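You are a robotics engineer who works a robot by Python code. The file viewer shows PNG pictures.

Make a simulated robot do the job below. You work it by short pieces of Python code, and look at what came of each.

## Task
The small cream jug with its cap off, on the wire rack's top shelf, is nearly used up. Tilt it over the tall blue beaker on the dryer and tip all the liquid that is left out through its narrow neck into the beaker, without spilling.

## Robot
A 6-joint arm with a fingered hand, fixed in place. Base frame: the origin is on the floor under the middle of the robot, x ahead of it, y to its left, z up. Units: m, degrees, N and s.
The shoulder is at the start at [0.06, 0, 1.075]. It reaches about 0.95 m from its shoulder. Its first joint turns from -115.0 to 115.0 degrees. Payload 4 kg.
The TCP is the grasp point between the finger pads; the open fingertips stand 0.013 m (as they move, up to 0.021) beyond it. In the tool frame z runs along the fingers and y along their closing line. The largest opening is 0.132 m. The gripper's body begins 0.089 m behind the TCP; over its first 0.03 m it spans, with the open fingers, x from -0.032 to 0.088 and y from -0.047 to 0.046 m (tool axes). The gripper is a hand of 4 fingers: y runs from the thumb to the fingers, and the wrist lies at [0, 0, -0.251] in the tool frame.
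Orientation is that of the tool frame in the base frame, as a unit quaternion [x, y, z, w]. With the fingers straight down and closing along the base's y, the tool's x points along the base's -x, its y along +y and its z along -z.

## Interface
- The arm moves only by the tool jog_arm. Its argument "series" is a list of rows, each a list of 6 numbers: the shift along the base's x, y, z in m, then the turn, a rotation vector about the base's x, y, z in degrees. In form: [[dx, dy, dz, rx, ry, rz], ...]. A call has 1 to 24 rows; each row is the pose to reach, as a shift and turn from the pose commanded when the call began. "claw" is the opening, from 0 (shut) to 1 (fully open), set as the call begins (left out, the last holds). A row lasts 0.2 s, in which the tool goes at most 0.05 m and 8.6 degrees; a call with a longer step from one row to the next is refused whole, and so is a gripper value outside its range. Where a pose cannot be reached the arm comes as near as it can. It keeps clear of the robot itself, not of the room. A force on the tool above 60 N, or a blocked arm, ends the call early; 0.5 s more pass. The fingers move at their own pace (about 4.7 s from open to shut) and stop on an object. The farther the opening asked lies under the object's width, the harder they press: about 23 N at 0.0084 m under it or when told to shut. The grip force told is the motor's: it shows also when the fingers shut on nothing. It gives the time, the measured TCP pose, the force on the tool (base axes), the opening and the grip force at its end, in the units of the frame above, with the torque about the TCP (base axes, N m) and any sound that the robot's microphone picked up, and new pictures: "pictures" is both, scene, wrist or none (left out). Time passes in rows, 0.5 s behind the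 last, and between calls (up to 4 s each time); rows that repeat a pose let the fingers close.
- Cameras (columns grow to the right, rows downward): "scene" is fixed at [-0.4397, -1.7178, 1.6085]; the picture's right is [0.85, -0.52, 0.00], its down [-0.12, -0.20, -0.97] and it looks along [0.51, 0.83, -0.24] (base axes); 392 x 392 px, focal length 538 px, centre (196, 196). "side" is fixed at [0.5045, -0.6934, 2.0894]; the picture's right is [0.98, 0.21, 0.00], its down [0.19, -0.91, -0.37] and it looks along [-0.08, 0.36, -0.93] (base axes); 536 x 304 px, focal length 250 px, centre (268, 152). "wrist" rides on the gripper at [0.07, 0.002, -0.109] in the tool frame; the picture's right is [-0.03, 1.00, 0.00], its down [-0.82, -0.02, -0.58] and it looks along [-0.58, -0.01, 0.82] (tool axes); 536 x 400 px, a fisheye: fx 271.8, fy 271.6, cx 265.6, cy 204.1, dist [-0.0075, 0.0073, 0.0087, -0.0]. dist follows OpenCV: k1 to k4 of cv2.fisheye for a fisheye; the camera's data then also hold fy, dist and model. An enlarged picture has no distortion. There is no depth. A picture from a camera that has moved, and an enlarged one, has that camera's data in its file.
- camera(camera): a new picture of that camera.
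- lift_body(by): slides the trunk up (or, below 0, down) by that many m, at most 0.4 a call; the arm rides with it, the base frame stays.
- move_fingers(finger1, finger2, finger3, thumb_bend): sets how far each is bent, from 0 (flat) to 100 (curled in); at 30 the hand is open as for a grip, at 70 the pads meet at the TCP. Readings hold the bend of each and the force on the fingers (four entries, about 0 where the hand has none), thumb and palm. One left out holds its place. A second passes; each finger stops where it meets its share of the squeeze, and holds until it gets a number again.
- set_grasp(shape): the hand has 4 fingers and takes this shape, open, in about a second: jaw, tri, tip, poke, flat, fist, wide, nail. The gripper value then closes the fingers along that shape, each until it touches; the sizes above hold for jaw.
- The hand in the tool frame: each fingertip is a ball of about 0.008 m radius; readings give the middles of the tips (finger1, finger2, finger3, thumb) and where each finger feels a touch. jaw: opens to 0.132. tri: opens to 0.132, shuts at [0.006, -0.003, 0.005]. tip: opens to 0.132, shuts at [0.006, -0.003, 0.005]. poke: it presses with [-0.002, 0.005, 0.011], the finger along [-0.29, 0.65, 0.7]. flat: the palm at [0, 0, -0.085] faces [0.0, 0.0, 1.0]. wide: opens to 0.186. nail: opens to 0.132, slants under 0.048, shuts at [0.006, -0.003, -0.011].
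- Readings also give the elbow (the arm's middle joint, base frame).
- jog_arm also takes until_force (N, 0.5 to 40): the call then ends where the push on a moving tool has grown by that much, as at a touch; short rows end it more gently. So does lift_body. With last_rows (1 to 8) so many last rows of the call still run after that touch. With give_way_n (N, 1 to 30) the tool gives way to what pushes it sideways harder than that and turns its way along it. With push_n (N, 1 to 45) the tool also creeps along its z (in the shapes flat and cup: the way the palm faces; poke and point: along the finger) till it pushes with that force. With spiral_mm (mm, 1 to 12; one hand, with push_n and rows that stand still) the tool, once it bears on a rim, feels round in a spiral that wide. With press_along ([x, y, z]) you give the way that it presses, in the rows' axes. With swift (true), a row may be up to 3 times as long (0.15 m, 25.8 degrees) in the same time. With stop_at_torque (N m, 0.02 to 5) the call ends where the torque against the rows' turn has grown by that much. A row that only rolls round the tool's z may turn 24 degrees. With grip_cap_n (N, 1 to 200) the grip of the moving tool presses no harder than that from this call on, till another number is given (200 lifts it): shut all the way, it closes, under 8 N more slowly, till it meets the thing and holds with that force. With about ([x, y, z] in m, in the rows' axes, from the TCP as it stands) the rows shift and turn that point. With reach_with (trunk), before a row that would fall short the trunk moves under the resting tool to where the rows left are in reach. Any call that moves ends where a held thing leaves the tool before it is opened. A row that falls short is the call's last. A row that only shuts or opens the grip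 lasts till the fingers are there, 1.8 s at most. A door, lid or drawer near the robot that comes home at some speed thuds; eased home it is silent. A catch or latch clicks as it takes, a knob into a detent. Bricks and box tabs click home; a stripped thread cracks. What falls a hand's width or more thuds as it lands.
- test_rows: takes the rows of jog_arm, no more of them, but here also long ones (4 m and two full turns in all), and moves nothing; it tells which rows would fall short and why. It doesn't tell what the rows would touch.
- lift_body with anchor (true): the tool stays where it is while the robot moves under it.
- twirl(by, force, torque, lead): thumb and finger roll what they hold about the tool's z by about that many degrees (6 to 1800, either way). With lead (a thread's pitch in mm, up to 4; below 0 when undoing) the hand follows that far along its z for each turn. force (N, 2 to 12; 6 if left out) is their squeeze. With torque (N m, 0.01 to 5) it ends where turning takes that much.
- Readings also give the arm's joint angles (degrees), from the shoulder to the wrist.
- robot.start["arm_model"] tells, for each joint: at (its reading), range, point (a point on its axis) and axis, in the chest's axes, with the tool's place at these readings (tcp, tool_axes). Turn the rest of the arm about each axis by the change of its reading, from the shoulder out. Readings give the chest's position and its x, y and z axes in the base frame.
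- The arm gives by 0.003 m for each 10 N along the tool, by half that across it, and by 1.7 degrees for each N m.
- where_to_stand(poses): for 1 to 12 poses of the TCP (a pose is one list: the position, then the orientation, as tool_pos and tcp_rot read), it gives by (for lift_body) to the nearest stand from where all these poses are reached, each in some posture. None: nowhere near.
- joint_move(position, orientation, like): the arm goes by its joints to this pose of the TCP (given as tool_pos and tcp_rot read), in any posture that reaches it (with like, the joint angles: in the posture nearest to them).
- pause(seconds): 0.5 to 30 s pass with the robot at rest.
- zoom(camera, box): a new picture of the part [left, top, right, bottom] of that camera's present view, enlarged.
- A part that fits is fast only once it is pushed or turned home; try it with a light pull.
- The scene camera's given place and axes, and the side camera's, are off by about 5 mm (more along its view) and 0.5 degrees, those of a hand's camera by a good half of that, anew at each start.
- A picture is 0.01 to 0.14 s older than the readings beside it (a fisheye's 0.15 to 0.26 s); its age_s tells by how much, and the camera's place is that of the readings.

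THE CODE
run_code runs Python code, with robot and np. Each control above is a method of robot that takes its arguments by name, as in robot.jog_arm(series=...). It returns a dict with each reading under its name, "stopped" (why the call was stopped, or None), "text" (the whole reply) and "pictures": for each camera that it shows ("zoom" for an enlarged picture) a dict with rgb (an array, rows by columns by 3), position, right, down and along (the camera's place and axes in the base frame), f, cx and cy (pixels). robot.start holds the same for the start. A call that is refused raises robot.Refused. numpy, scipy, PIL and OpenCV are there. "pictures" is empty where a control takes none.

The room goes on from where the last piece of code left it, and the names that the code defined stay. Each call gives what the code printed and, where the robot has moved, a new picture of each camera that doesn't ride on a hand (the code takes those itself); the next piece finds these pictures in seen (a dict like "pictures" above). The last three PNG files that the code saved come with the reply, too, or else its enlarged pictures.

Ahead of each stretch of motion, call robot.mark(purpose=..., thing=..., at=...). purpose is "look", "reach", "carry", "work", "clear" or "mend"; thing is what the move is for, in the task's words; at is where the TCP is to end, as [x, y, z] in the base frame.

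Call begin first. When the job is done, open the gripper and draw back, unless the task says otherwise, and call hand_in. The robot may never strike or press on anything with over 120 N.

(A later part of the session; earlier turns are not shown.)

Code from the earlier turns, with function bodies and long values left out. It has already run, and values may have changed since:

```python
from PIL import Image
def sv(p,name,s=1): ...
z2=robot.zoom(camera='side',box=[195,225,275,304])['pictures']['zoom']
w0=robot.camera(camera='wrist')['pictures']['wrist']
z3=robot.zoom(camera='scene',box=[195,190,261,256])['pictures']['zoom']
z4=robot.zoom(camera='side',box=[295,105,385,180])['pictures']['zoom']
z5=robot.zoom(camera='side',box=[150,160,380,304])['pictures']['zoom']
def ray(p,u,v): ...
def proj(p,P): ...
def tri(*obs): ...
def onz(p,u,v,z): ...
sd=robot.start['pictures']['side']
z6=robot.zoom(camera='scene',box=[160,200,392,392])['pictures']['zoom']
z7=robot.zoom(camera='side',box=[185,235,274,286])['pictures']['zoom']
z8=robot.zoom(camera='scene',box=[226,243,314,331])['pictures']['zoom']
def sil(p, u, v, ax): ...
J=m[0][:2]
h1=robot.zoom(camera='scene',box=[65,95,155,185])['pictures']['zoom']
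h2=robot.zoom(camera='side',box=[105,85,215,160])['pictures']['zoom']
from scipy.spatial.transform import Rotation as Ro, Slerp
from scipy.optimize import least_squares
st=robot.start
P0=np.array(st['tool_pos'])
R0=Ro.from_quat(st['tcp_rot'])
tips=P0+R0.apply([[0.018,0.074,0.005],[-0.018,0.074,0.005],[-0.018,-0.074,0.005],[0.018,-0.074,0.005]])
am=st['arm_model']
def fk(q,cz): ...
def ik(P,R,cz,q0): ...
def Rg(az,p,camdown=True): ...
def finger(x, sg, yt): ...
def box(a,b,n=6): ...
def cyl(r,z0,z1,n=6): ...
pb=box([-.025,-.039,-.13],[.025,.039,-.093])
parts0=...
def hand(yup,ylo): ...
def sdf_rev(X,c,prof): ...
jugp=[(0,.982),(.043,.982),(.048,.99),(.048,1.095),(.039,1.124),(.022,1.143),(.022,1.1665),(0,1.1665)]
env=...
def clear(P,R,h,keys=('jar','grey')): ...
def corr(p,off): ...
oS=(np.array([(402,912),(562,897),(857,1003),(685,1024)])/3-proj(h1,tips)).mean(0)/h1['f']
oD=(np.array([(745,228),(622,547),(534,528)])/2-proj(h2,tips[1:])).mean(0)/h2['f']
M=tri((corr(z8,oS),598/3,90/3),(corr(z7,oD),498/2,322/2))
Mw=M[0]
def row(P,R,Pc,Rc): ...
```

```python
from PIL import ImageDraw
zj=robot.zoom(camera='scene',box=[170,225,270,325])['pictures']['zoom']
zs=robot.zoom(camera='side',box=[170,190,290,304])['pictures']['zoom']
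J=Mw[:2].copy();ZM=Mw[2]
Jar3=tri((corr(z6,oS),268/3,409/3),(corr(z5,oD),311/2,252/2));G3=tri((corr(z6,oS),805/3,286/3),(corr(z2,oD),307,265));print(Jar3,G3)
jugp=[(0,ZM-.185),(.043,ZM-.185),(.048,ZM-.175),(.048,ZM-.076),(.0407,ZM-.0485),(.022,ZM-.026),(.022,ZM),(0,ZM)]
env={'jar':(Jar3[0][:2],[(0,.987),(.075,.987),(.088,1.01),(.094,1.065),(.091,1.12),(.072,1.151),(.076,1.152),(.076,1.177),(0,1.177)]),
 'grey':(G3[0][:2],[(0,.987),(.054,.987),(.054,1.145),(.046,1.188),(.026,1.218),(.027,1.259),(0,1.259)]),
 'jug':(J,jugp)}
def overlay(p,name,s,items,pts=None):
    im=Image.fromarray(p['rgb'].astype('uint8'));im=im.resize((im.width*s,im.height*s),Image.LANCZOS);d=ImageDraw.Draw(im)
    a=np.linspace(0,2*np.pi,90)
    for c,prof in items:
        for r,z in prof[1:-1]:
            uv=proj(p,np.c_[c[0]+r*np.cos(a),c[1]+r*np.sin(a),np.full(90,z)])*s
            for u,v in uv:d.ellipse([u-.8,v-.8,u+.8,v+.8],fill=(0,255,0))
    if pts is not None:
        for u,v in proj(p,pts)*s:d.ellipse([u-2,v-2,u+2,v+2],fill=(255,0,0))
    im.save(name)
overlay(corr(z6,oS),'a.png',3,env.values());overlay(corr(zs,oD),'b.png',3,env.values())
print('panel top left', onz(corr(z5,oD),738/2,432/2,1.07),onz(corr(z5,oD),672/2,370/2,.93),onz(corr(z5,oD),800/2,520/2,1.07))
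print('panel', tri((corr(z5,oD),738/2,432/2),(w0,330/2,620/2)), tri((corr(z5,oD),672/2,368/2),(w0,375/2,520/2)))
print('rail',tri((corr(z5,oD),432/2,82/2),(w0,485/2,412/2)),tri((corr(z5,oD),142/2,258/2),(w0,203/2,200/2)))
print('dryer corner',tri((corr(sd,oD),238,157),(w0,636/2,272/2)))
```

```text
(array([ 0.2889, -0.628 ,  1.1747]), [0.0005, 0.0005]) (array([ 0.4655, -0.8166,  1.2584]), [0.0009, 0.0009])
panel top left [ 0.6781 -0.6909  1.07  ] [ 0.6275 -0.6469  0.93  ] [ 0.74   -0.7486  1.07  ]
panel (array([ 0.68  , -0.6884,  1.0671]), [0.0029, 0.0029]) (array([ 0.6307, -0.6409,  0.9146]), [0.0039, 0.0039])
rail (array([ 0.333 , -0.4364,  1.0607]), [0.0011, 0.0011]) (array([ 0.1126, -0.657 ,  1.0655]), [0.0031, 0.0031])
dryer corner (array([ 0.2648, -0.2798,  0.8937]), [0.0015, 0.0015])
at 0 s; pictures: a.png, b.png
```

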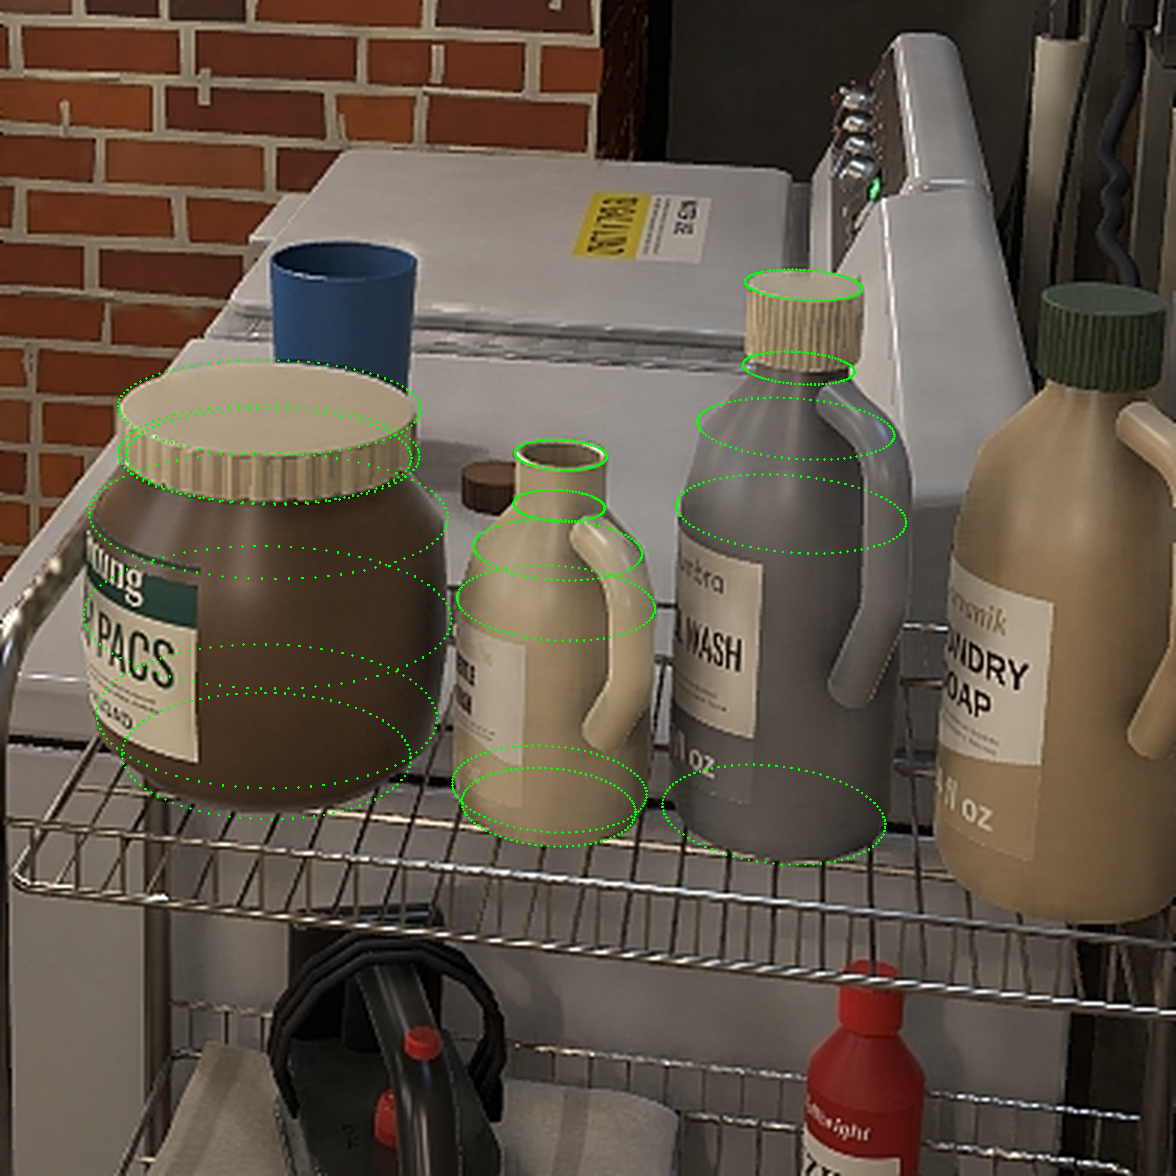

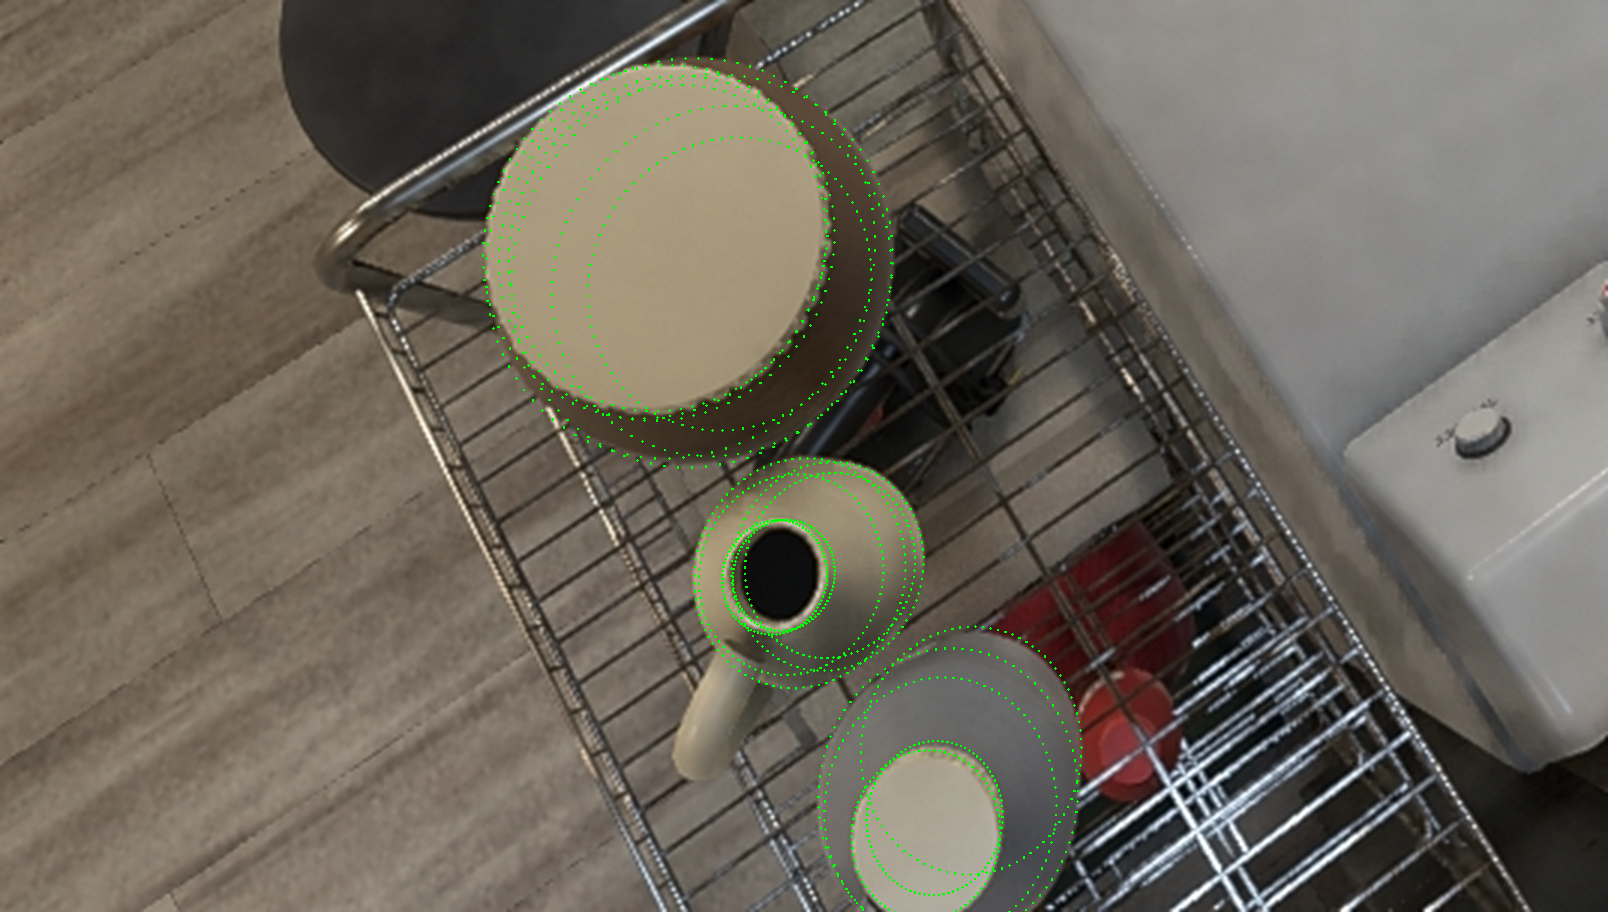

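```python
env['jar']=(np.array([.2885,-.6278]),[(0,.987),(.072,.987),(.086,1.01),(.0925,1.065),(.090,1.12),(.070,1.151),(.0755,1.152),(.0755,1.176),(0,1.176)])
env['grey']=(np.array([.4662,-.8170]),[(0,.987),(.053,.987),(.053,1.145),(.045,1.188),(.025,1.218),(.0265,1.259),(0,1.259)])
def gpose(az,p,dz=.013):
    R=Rg(az,p);return np.r_[J,ZM-dz-.018*np.cos(np.radians(p))]-R.apply([0,0,.013]),R
def contact_y(P,R,x):
    for y in np.arange(.07,.01,-.0005):
        f=finger(x,1,y);d=sdf_rev(P+R.apply(f[:,:3]),*env['jug'])-f[:,3]
        if d.min()<0:return round(y,4),int(d.argmin())
for p in (20,25,30,35,40):
    for az in (64,66,68,70):
        P,R=gpose(az,p);W=P-R.apply([0,0,.251]);cu=contact_y(P,R,-.018);cl=contact_y(P,R,.018)
        print(p,az,'reach %.3f'%np.hypot(W[0]-.06,W[1]),'Wz %.3f'%W[2],cu,cl,clear(P,R,hand(cl[0]+.002,cl[0]+.002)))
P,R=gpose(66,30)
for aa,pp in [(66,30),(55,30),(55,40),(50,45),(66,50),(45,30)]:
    d=-Rg(aa,pp).apply([0,0,1])
    print(aa,pp,[tuple(v[0] for v in clear(P+d*s_,R,hand(.049,.049),('jar','grey','jug')).values()) for s_ in (0,.01,.02,.04,.07,.1)])
```

```text
20 64 reach 0.678 Wz 1.231 (np.float64(0.0295), 20) (np.float64(0.048), 20) {'jar': (-0.0033, 'f+x'), 'grey': (0.0026, 'f-x')}
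20 66 reach 0.670 Wz 1.231 (np.float64(0.0295), 20) (np.float64(0.048), 20) {'jar': (-0.0043, 'f+x'), 'grey': (0.0029, 'f-x')}
20 68 reach 0.663 Wz 1.231 (np.float64(0.0295), 20) (np.float64(0.048), 20) {'jar': (-0.0056, 'f+x'), 'grey': (0.0033, 'f-x')}
20 70 reach 0.655 Wz 1.231 (np.float64(0.0295), 20) (np.float64(0.048), 20) {'jar': (-0.0067, 'f+x'), 'grey': (0.0038, 'f-x')}
25 64 reach 0.682 Wz 1.253 (np.float64(0.029), 20) (np.float64(0.047), 20) {'jar': (-0.0009, 'f+x'), 'grey': (0.0032, 'f-x')}
25 66 reach 0.674 Wz 1.253 (np.float64(0.029), 20) (np.float64(0.047), 20) {'jar': (-0.0023, 'f+x'), 'grey': (0.0034, 'f-x')}
25 68 reach 0.667 Wz 1.253 (np.float64(0.029), 20) (np.float64(0.047), 20) {'jar': (-0.0036, 'f+x'), 'grey': (0.0037, 'f-x')}
25 70 reach 0.660 Wz 1.253 (np.float64(0.029), 20) (np.float64(0.047), 20) {'jar': (-0.0052, 'f+x'), 'grey': (0.004, 'f-x')}
30 64 reach 0.686 Wz 1.275 (np.float64(0.0285), 20) (np.float64(0.046), 20) {'jar': (-0.0011, 'f+x'), 'grey': (0.0039, 'f-x')}
30 66 reach 0.679 Wz 1.275 (np.float64(0.0285), 20) (np.float64(0.046), 20) {'jar': (-0.0027, 'f+x'), 'grey': (0.004, 'f-x')}
30 68 reach 0.672 Wz 1.275 (np.float64(0.0285), 20) (np.float64(0.046), 20) {'jar': (-0.0041, 'f+x'), 'grey': (0.0041, 'f-x')}
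30 70 reach 0.666 Wz 1.275 (np.float64(0.0285), 20) (np.float64(0.046), 20) {'jar': (-0.0053, 'f+x'), 'grey': (0.0044, 'f-x')}
35 64 reach 0.692 Wz 1.295 (np.float64(0.028), 20) (np.float64(0.0445), 20) {'jar': (-0.0005, 'f+x'), 'grey': (0.0051, 'f-x')}
35 66 reach 0.685 Wz 1.295 (np.float64(0.028), 20) (np.float64(0.0445), 20) {'jar': (-0.002, 'f+x'), 'grey': (0.0051, 'f-x')}
35 68 reach 0.679 Wz 1.295 (np.float64(0.028), 20) (np.float64(0.0445), 20) {'jar': (-0.0033, 'f+x'), 'grey': (0.0051, 'f-x')}
35 70 reach 0.673 Wz 1.295 (np.float64(0.028), 20) (np.float64(0.0445), 20) {'jar': (-0.0045, 'f+x'), 'grey': (0.0053, 'f-x')}
40 64 reach 0.699 Wz 1.314 (np.float64(0.028), 20) (np.float64(0.0425), 20) {'jar': (0.0003, 'f+x'), 'grey': (0.0068, 'f-x')}
40 66 reach 0.692 Wz 1.314 (np.float64(0.028), 20) (np.float64(0.0425), 20) {'jar': (-0.0011, 'f+x'), 'grey': (0.0067, 'f-x')}
40 68 reach 0.686 Wz 1.314 (np.float64(0.028), 20) (np.float64(0.0425), 20) {'jar': (-0.0023, 'f+x'), 'grey': (0.0067, 'f-x')}
40 70 reach 0.681 Wz 1.314 (np.float64(0.028), 20) (np.float64(0.0425), 20) {'jar': (-0.0034, 'f+x'), 'grey': (0.0067, 'f-x')}
66 30 [(-0.0029, 0.003, 0.0023), (-0.0046, 0.0066, 0.007), (-0.0054, 0.0112, 0.0129), (-0.0059, 0.0226, 0.0263), (-0.0053, 0.0438, 0.0462), (0.0003, 0.0679, 0.0714)]
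55 30 [(-0.0029, 0.003, 0.0023), (-0.003, 0.005, 0.0057), (-0.0021, 0.0082, 0.0106), (0.0007, 0.0173, 0.0204), (0.006, 0.0363, 0.0388), (0.0161, 0.0594, 0.0635)]
55 40 [(-0.0029, 0.003, 0.0023), (-0.003, 0.0051, 0.0065), (-0.0024, 0.0081, 0.0119), (0.0001, 0.0164, 0.0212), (0.0057, 0.034, 0.0408), (0.018, 0.058, 0.0642)]
50 45 [(-0.0029, 0.003, 0.0023), (-0.0024, 0.0045, 0.0064), (-0.0013, 0.0068, 0.0116), (0.0021, 0.0136, 0.0199), (0.0108, 0.0305, 0.0374), (0.0256, 0.0543, 0.0584)]
66 50 [(-0.0029, 0.003, 0.0023), (-0.0043, 0.0063, 0.0081), (-0.0051, 0.0101, 0.0148), (-0.0053, 0.0193, 0.0268), (0.0019, 0.0386, 0.0441), (0.0204, 0.0632, 0.0661)]
45 30 [(-0.0029, 0.003, 0.0023), (-0.0015, 0.0036, 0.0046), (0.0008, 0.0053, 0.0083), (0.0066, 0.0121, 0.0148), (0.0158, 0.0287, 0.032), (0.0297, 0.051, 0.0563)]
at 0 s; pictures: none, as the robot has not moved
```

```python
Pg,Rgr=gpose(64,28)
din=-Rg(50,35).apply([0,0,1])
Ppre=Pg+.09*din;print(Pg,Ppre)
def ease(n):
    t=np.arange(1,n+1)/n;return t*t*(3-2*t)
def bez(pts,u):
    pts=[np.array(p,float) for p in pts]
    while len(pts)>1: pts=[a*(1-u)+b*u for a,b in zip(pts[:-1],pts[1:])]
    return pts[0]
def slerp(Ra,Rb,u): return Ro.from_rotvec((Rb*Ra.inv()).as_rotvec()*u)*Ra
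def steps(path,Pc,Rc):
    a=[(Pc,Rc)]+list(path)
    return max(np.linalg.norm(b[0]-c[0]) for b,c in zip(a[:-1],a[1:])),max(np.degrees((b[1]*c[1].inv()).magnitude()) for b,c in zip(a[:-1],a[1:]))
path1=[(bez([P0,[.3,-.44,1.33],Ppre+[.02,.07,.05],Ppre],u),slerp(R0,Rgr,u)) for u in ease(24)]
print(steps(path1,P0,R0))
q=np.array(st['joint angles'])
for P,R in path1[::2]+path1[-1:]:
    q,e=ik(P,R,1.26,q);print(P.round(3),q.round(0),round(e,4),clear(P,R,hand(.07,.07),('jar','grey','jug')))
```

```text
[ 0.38153176 -0.74058336  1.14831007] [ 0.42892043 -0.68410774  1.19993195]
(np.float64(0.03341932089747806), np.float64(7.860685230843769))
[ 0.123 -0.392  1.347] [  81.    9.    0.   96.    0.   75. -171.] 0.0 {'jar': (0.212, 'f-x'), 'grey': (0.4541, 'f-x'), 'jug': (0.3813, 'f-x')}
[ 0.143 -0.398  1.344] [  79.    9.    0.   97.    1.   71. -165.] 0.0 {'jar': (0.2026, 'f-x'), 'grey': (0.4386, 'f-x'), 'jug': (0.3679, 'f-x')}
[ 0.179 -0.412  1.339] [  75.    9.    0.   98.    2.   65. -154.] 0.0 {'jar': (0.1865, 'f-x'), 'grey': (0.4102, 'f-x'), 'jug': (0.3431, 'f-x')}
[ 0.226 -0.435  1.329] [  69.   10.    0.   99.    0.   56. -138.] 0.0 {'jar': (0.1675, 'f-x'), 'grey': (0.3717, 'f-x'), 'jug': (0.3095, 'f-x')}
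[ 0.277 -0.468  1.315] [  63.   14.    0.   99.   -6.   45. -116.] 0.0 {'jar': (0.1465, 'f+x'), 'grey': (0.3268, 'f-x'), 'jug': (0.2698, 'f-x')}
[ 0.327 -0.508  1.296] [ 57.  20.   0.  97. -21.  36. -87.] 0.0 {'jar': (0.12, 'f+x'), 'grey': (0.2799, 'f-x'), 'jug': (0.2274, 'f-x')}
[ 0.37  -0.552  1.275] [ 52.  28.   0.  91. -41.  34. -53.] 0.0 {'jar': (0.0964, 'f+x'), 'grey': (0.2353, 'f-x'), 'jug': (0.1858, 'f-x')}
[ 0.402 -0.594  1.253] [ 49.  38.   0.  82. -57.  39. -25.] 0.0 {'jar': (0.0705, 'f+x'), 'grey': (0.1729, 'f-x'), 'jug': (0.1478, 'f-x')}
[ 0.421 -0.63   1.234] [ 47.  47.   0.  71. -64.  46.  -8.] 0.0 {'jar': (0.045, 'f+x'), 'grey': (0.122, 'f-x'), 'jug': (0.1159, 'f-x')}
[ 0.429 -0.657  1.218] [ 46.  56.   0.  59. -67.  54.   1.] 0.0 {'jar': (0.0229, 'f+x'), 'grey': (0.0839, 'f-x'), 'jug': (0.0919, 'f-x')}
[ 0.431 -0.675  1.207] [ 46.  63.   0.  48. -67.  60.   6.] 0.0 {'jar': (0.0072, 'f+x'), 'grey': (0.0586, 'f-x'), 'jug': (0.0765, 'f-x')}
[ 0.429 -0.683  1.201] [ 46.  67.   0.  41. -67.  64.   7.] 0.0 {'jar': (0.0007, 'f+x'), 'grey': (0.046, 'f-x'), 'jug': (0.0693, 'f-x')}
[ 0.429 -0.684  1.2  ] [ 46.  68.   0.  40. -67.  64.   7.] 0.0 {'jar': (0.0001, 'f+x'), 'grey': (0.0444, 'f-x'), 'jug': (0.0684, 'f-x')}
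at 0 s; pictures: none, as the robot has not moved
```

```python
din=-Rg(46,35).apply([0,0,1]);Ppre=Pg+.09*din
path1=[(bez([P0,[.3,-.44,1.33],Ppre+[.02,.07,.05],Ppre],u),slerp(R0,Rgr,u)) for u in ease(24)]
robot.mark(purpose='reach',thing='small cream jug',at=[float(x) for x in Pg])
r=robot.lift_body(by=0.19,anchor=True);print(r['text'])
Pc,Rc=P0.copy(),R0
def go(path,**kw):
    global Pc,Rc,last
    last=robot.jog_arm(series=[[float(x) for x in row(P,R,Pc,Rc)] for P,R in path],**kw)
    if last['stopped']:
        print('STOPPED',last['stopped']);Pc,Rc=np.array(last['tool_pos']),Ro.from_quat(last['tcp_rot'])
    else: Pc,Rc=np.array(path[-1][0]),path[-1][1]
    return last
if not r['stopped'] and np.linalg.norm(np.array(r['tool_pos'])-P0)<.006:
    r=go(path1,claw=0.62,pictures='wrist');print(r['text'])
    print('err',np.array(r['tool_pos'])-Pc,(Ro.from_quat(r['tcp_rot'])*Rc.inv()).as_rotvec(degrees=True))
    w1=r['pictures']['wrist'];overlay(w1,'a.png',2,env.values())
```

```text
clock: 3.4
tool_pos: [0.119, -0.3908, 1.3455]
tcp_rot: [-0.001, 1.0, 0.0, 0.0]
ft_force: [0.4, 0.3, 0.2]
wrist_torque: [0.0, 0.0, 0.0]
width: 0.132
gripper_force: 0.0
shape: jaw
bend: [30.0, 30.0, 30.0, 30.0]
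finger forces: [0.1, 0.1, 0.1, 0.0, 0.0, 0.0]
fingertips: [[0.018, 0.0747, 0.0052], [-0.0188, 0.0732, 0.0045], [-0.0178, -0.0744, 0.0043], [0.0179, -0.0737, 0.005]]
joint angles: [81.4, 8.8, 0.0, 97.1, 0.0, 74.1, -171.5]
elbow: [0.0752, -0.095, 1.6426]
trunk travel left (down, up): [-0.972, 0.018]
chest position: [0.0005, 0.0007, 1.2648]
chest axes: [[1.0, 0.0, 0.0], [0.0, 1.0, 0.0], [0.0, 0.0, 1.0]]
clock: 8.4
tool_pos: [0.4314, -0.6878, 1.1995]
tcp_rot: [0.727, 0.454, -0.438, 0.273]
ft_force: [-0.5, 0.8, 0.2]
wrist_torque: [0.0, 0.0, -0.01]
width: 0.0793
gripper_force: 0.1
shape: jaw
bend: [45.0, 45.0, 45.0, 47.0]
finger forces: [0.1, 0.1, 0.0, 0.1, 0.0, 0.0]
fingertips: [[0.0187, 0.0489, 0.0053], [-0.0177, 0.0495, 0.0051], [-0.0182, -0.0488, 0.0047], [0.0174, -0.0494, 0.0048]]
joint angles: [46.1, 69.5, 0.0, 36.6, -66.1, 65.1, 5.7]
elbow: [0.3227, -0.275, 1.3632]
joints allow a turn about the tool's z of: [160.0, -170.0]
trunk travel left (down, up): [-0.972, 0.018]
chest position: [0.0007, 0.0006, 1.2647]
chest axes: [[1.0, 0.0, -0.0002], [0.0, 1.0, 0.0], [0.0002, 0.0, 1.0]]
err [-0.00134454 -0.00024902 -0.00043195] [-0.07851763  0.08688292 -0.05796986]
at 8 s; pictures: scene, side, a.png
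```

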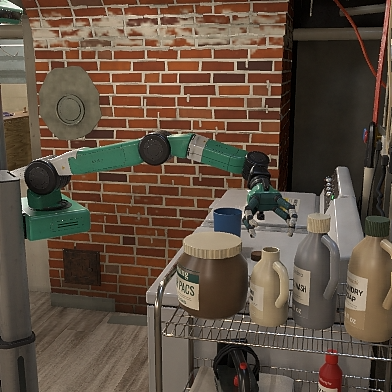

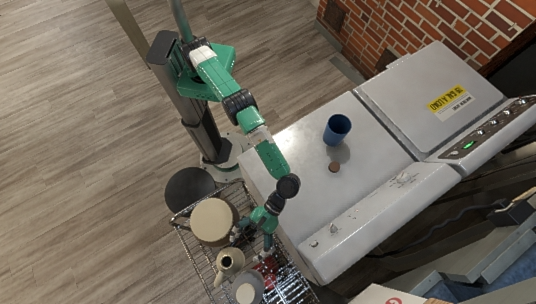

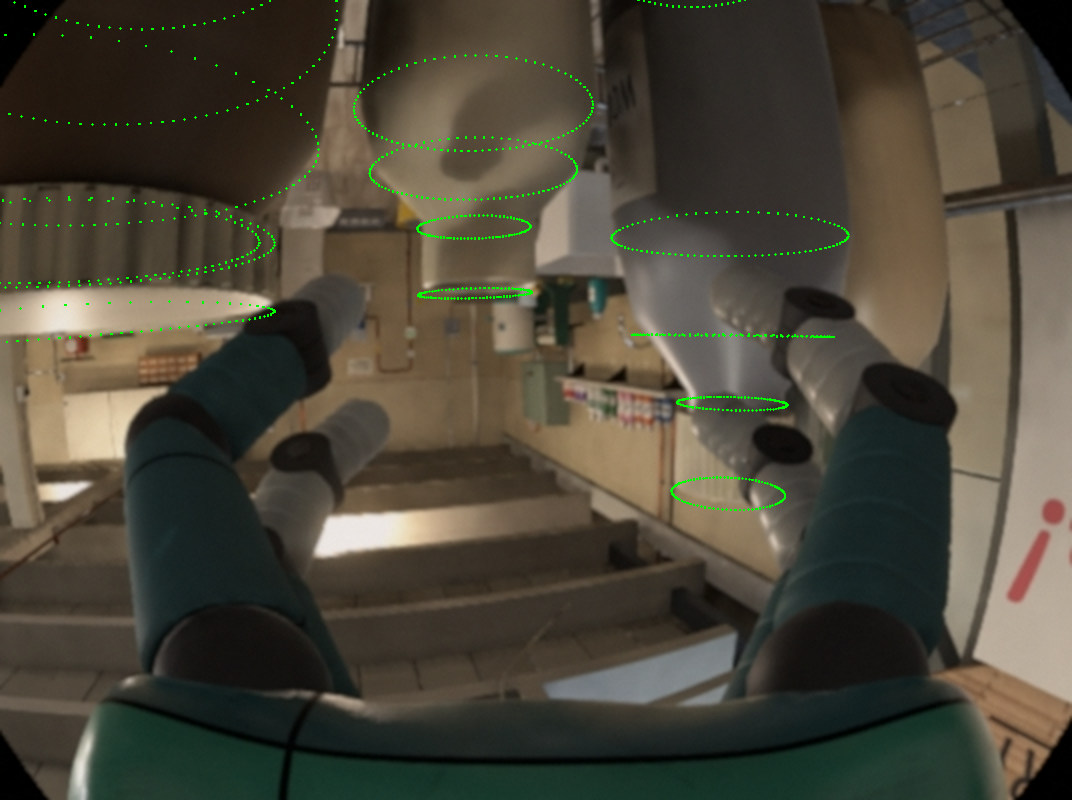

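```python
Pm,Rm=np.array(last['tool_pos']),Ro.from_quat(last['tcp_rot'])
tp=Pm+Rm.apply([[0.018,0.049,0.005],[-0.018,0.049,0.005],[-0.018,-0.049,0.005],[0.018,-0.049,0.005]])
g1=robot.zoom(camera='scene',box=[222,180,312,270])['pictures']['zoom']
g2=robot.zoom(camera='side',box=[205,203,295,275])['pictures']['zoom']
w1=robot.camera(camera='wrist')['pictures']['wrist']
overlay(corr(g1,oS),'a.png',3,[env['jug']],tp);overlay(corr(g2,oD),'b.png',3,[env['jug']],tp);overlay(w1,'c.png',3,[],tp)
print(proj(corr(g1,oS),tp)*3,proj(corr(g2,oD),tp)*3,proj(w1,tp)*3)
```

```text
[[885.00259325 711.71070322]
 [915.05416588 582.90500213]
 [423.66534551 596.48468379]
 [401.81078902 725.91229184]] [[911.05536606 654.35455152]
 [865.53902746 711.71850119]
 [574.34003655 460.26496574]
 [630.30521287 414.42962315]] [[1098.91506796  456.61199923]
 [1066.04391896  638.10400468]
 [ 529.19616486  648.51293922]
 [ 485.83298566  470.88692736]]
at 8 s; pictures: a.png, b.png, c.png
```

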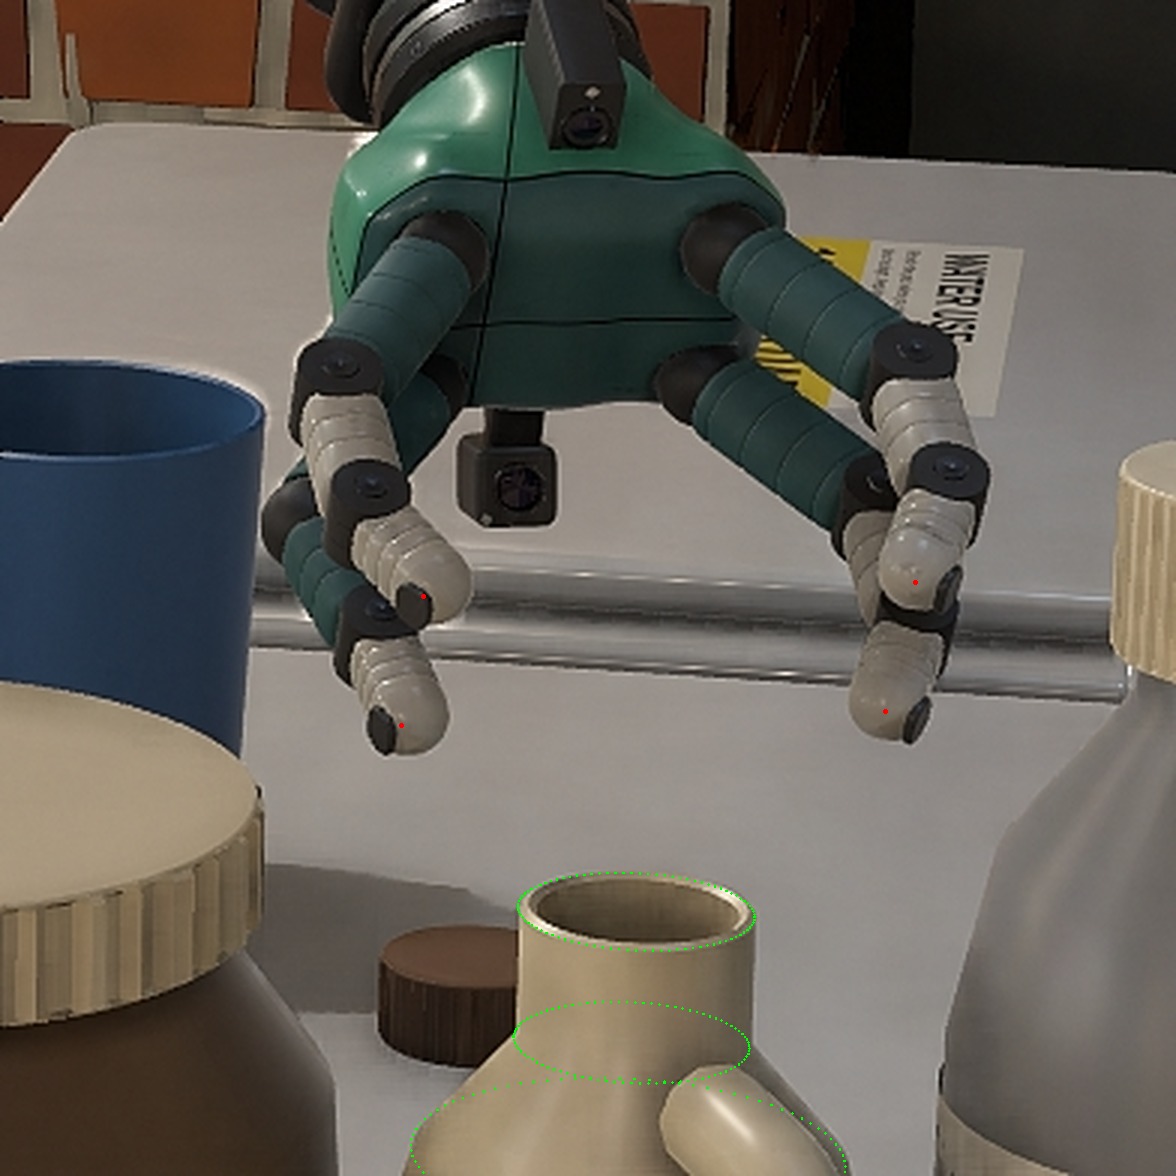

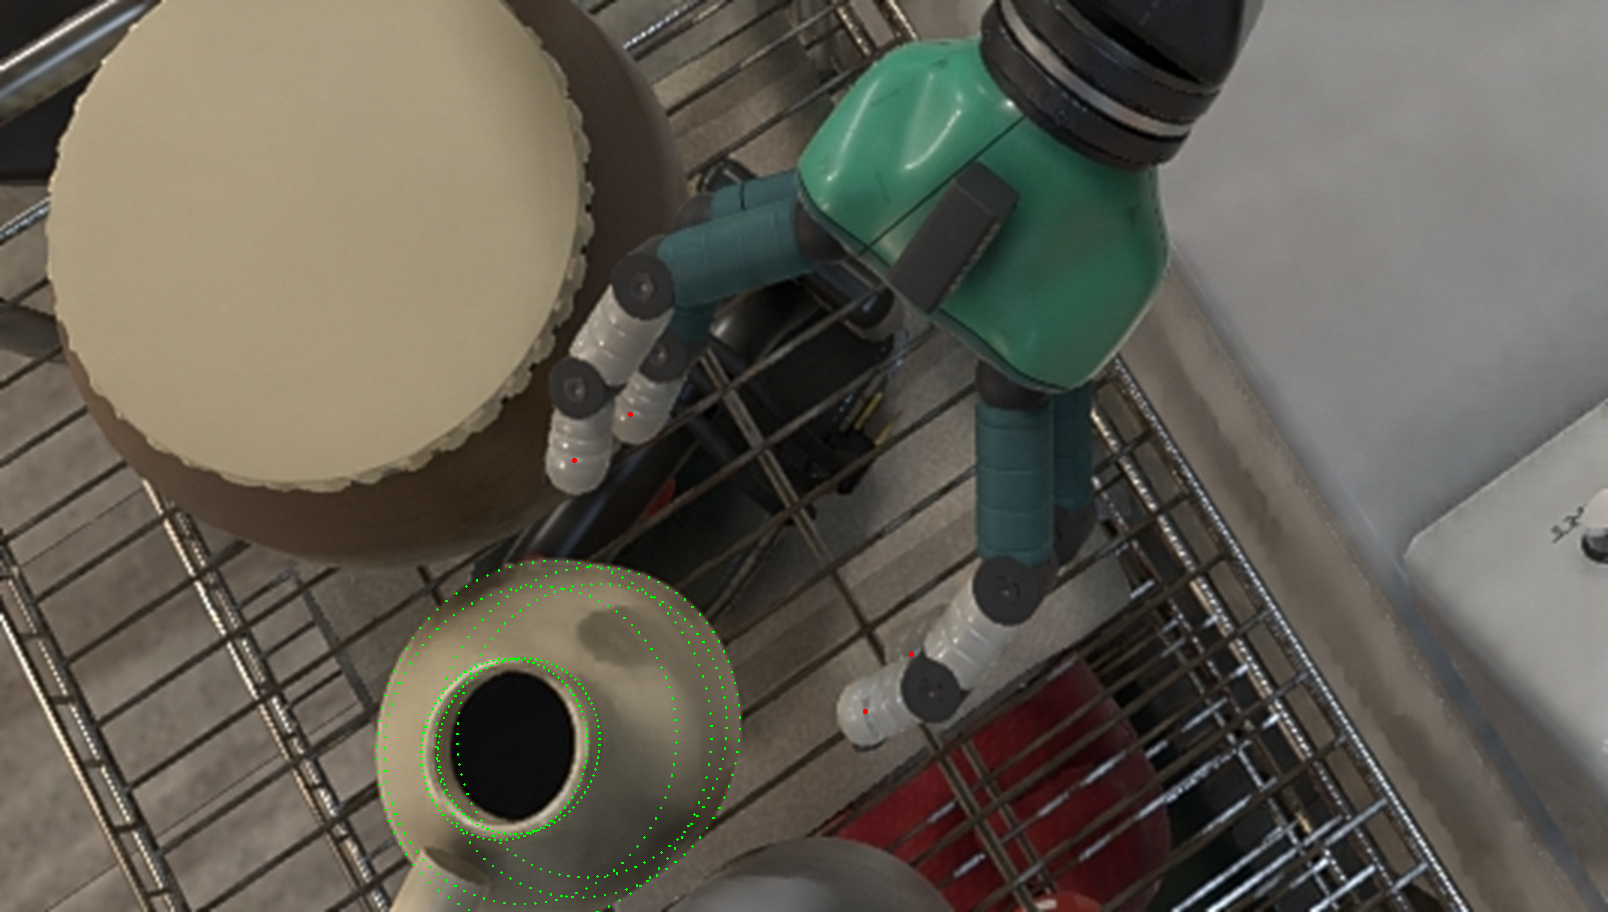

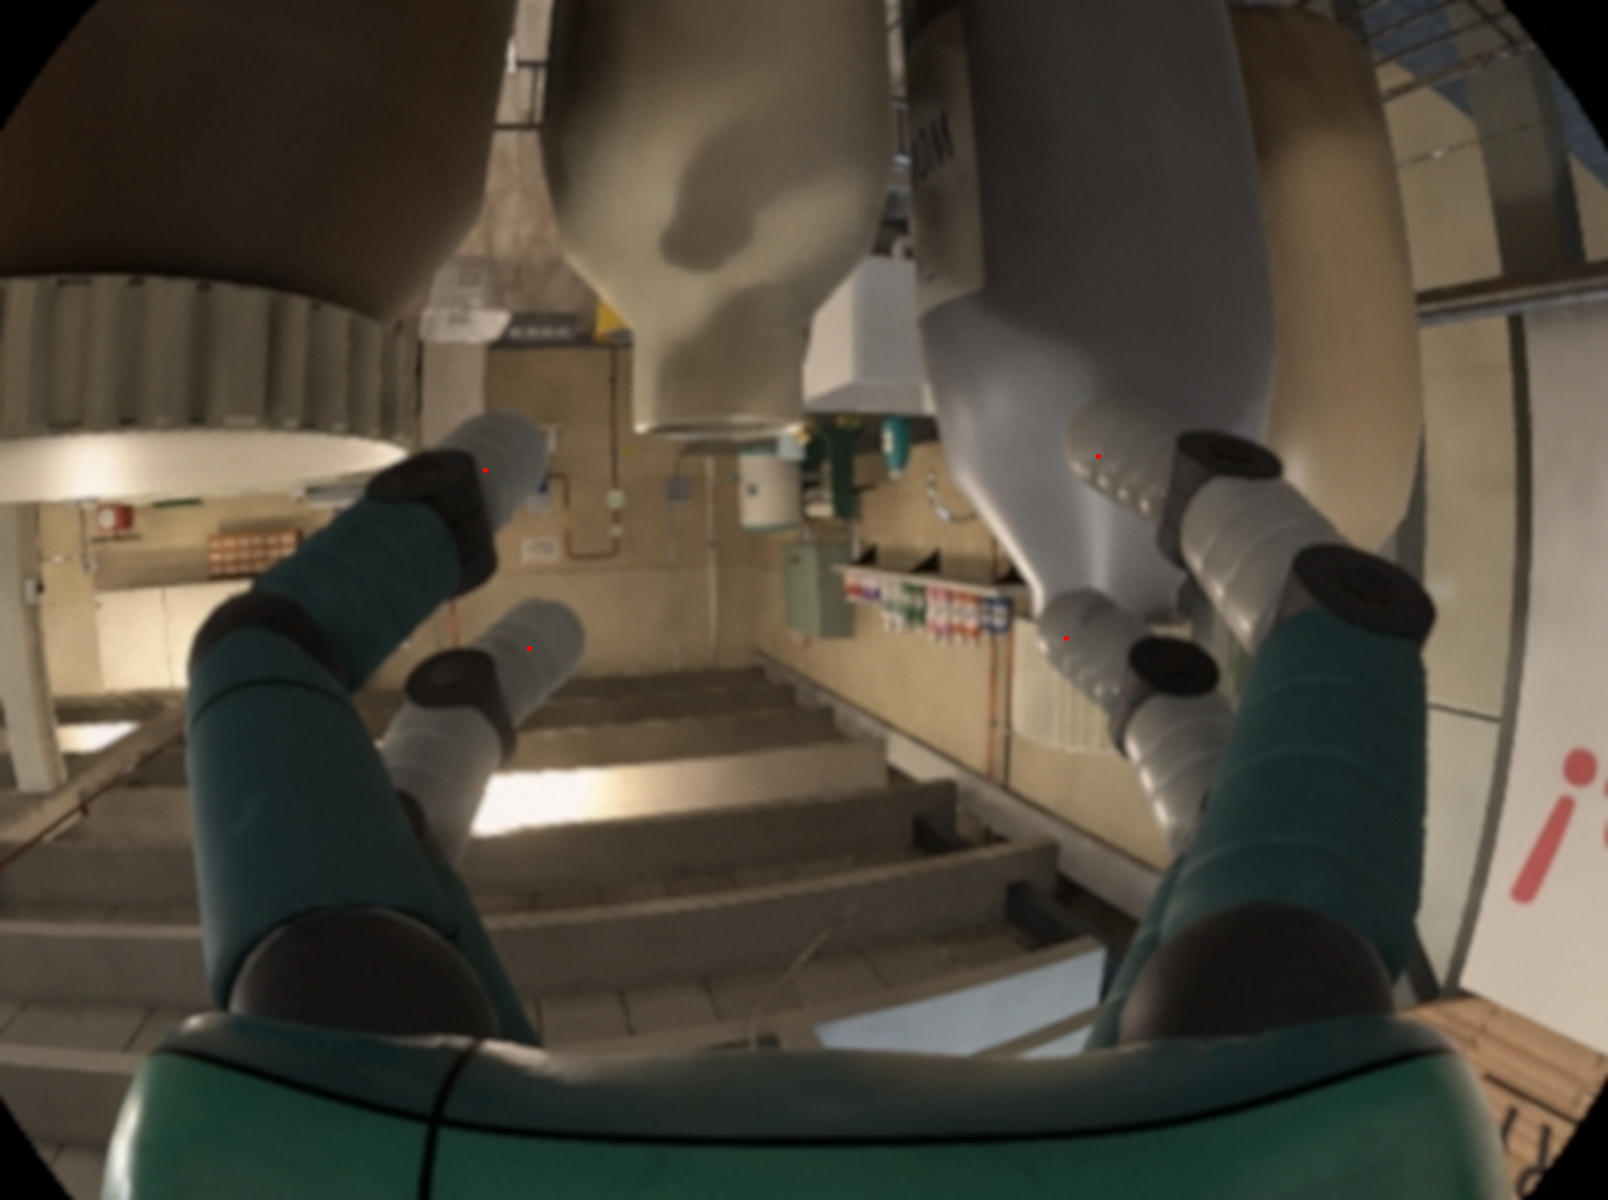

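```python
oS2=(np.array([(890,699),(920,568),(431,583),(409,713)])/3-proj(g1,tp)).mean(0)/g1['f']
oD2=(np.array([(869,714),(578,462),(634,416)])/3-proj(g2,tp[1:])).mean(0)/g2['f']
print(oS2,oD2)
a,b=corr(g1,oS2),corr(g2,oD2)
for n,u,v in [('f3 j2',(338,366),(643,286)),('f3 j3',(371,486),(576,387)),('f2 j2',(916,349),(1005,590)),('f2 j3',(951,468),(933,691)),('th j3',(378,608),(660,356)),('f3 tip',(431,583),(578,462)),('f2 base',(728,247),(1012,372))]:
    X=tri((a,u[0]/3,u[1]/3),(b,v[0]/3,v[1]/3));print(n,Rm.inv().apply(X[0]-Pm).round(4),X[1])
M2=tri((a,637/3,911/3),(b,504/3,745/3));print('mouth',M2,Mw)
print(tri((corr(z6,oS2),268/3,409/3),(corr(z5,oD2),311/2,252/2)),tri((corr(z6,oS2),805/3,286/3),(corr(z2,oD2),307,265)))
oW=(np.array([(1113,447),(1076,628),(541,640),(500,460)])/3-proj(w1,tp)).mean(0)/w1['f']
print(oW,tri((a,637/3,911/3),(b,504/3,745/3),(corr(w1,oW),720/3,430/3)))
pts=np.array([onz(b,u/3,v/3,1.172) for u,v in [(48,230),(70,340),(150,440),(310,486),(450,432),(550,310),(582,200),(560,60),(103,10)]])
c_=least_squares(lambda x:np.hypot(pts[:,0]-x[0],pts[:,1]-x[1])-x[2],[.28,-.62,.07]);print(c_.x,c_.fun.round(4))
```

```text
[-0.00292504  0.00198536] [-0.00212936  0.00205558]
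f3 j2 [-0.0261 -0.0594 -0.049 ] [0.0002, 0.0002]
f3 j3 [-0.0255 -0.0587 -0.0149] [0.0006, 0.0006]
f2 j2 [-0.0264  0.0586 -0.0493] [0.0002, 0.0002]
f2 j3 [-0.0256  0.0586 -0.0155] [0.0001, 0.0001]
th j3 [ 0.011  -0.0517 -0.0173] [0.0004, 0.0004]
f3 tip [-0.018  -0.0488  0.005 ] [0.0001, 0.0001]
f2 base [-0.0178  0.0292 -0.091 ] [0.0008, 0.0008]
mouth (array([ 0.3752, -0.7504,  1.1686]), [0.0006, 0.0006]) [ 0.3765 -0.7509  1.1711]
(array([ 0.2874, -0.6277,  1.1722]), [0.0002, 0.0002]) (array([ 0.4644, -0.8167,  1.256 ]), [0.0007, 0.0007])
[ 0.01533354 -0.01199285] (array([ 0.3751, -0.7507,  1.1698]), [0.0012, 0.0007, 0.001])
[ 0.28353769 -0.62176146  0.0774704 ] [-0.0034 -0.0016  0.0005  0.0023  0.0012 -0.0008 -0.001  -0.0008  0.0037]
at 8 s; pictures: none, as the robot has not moved
```

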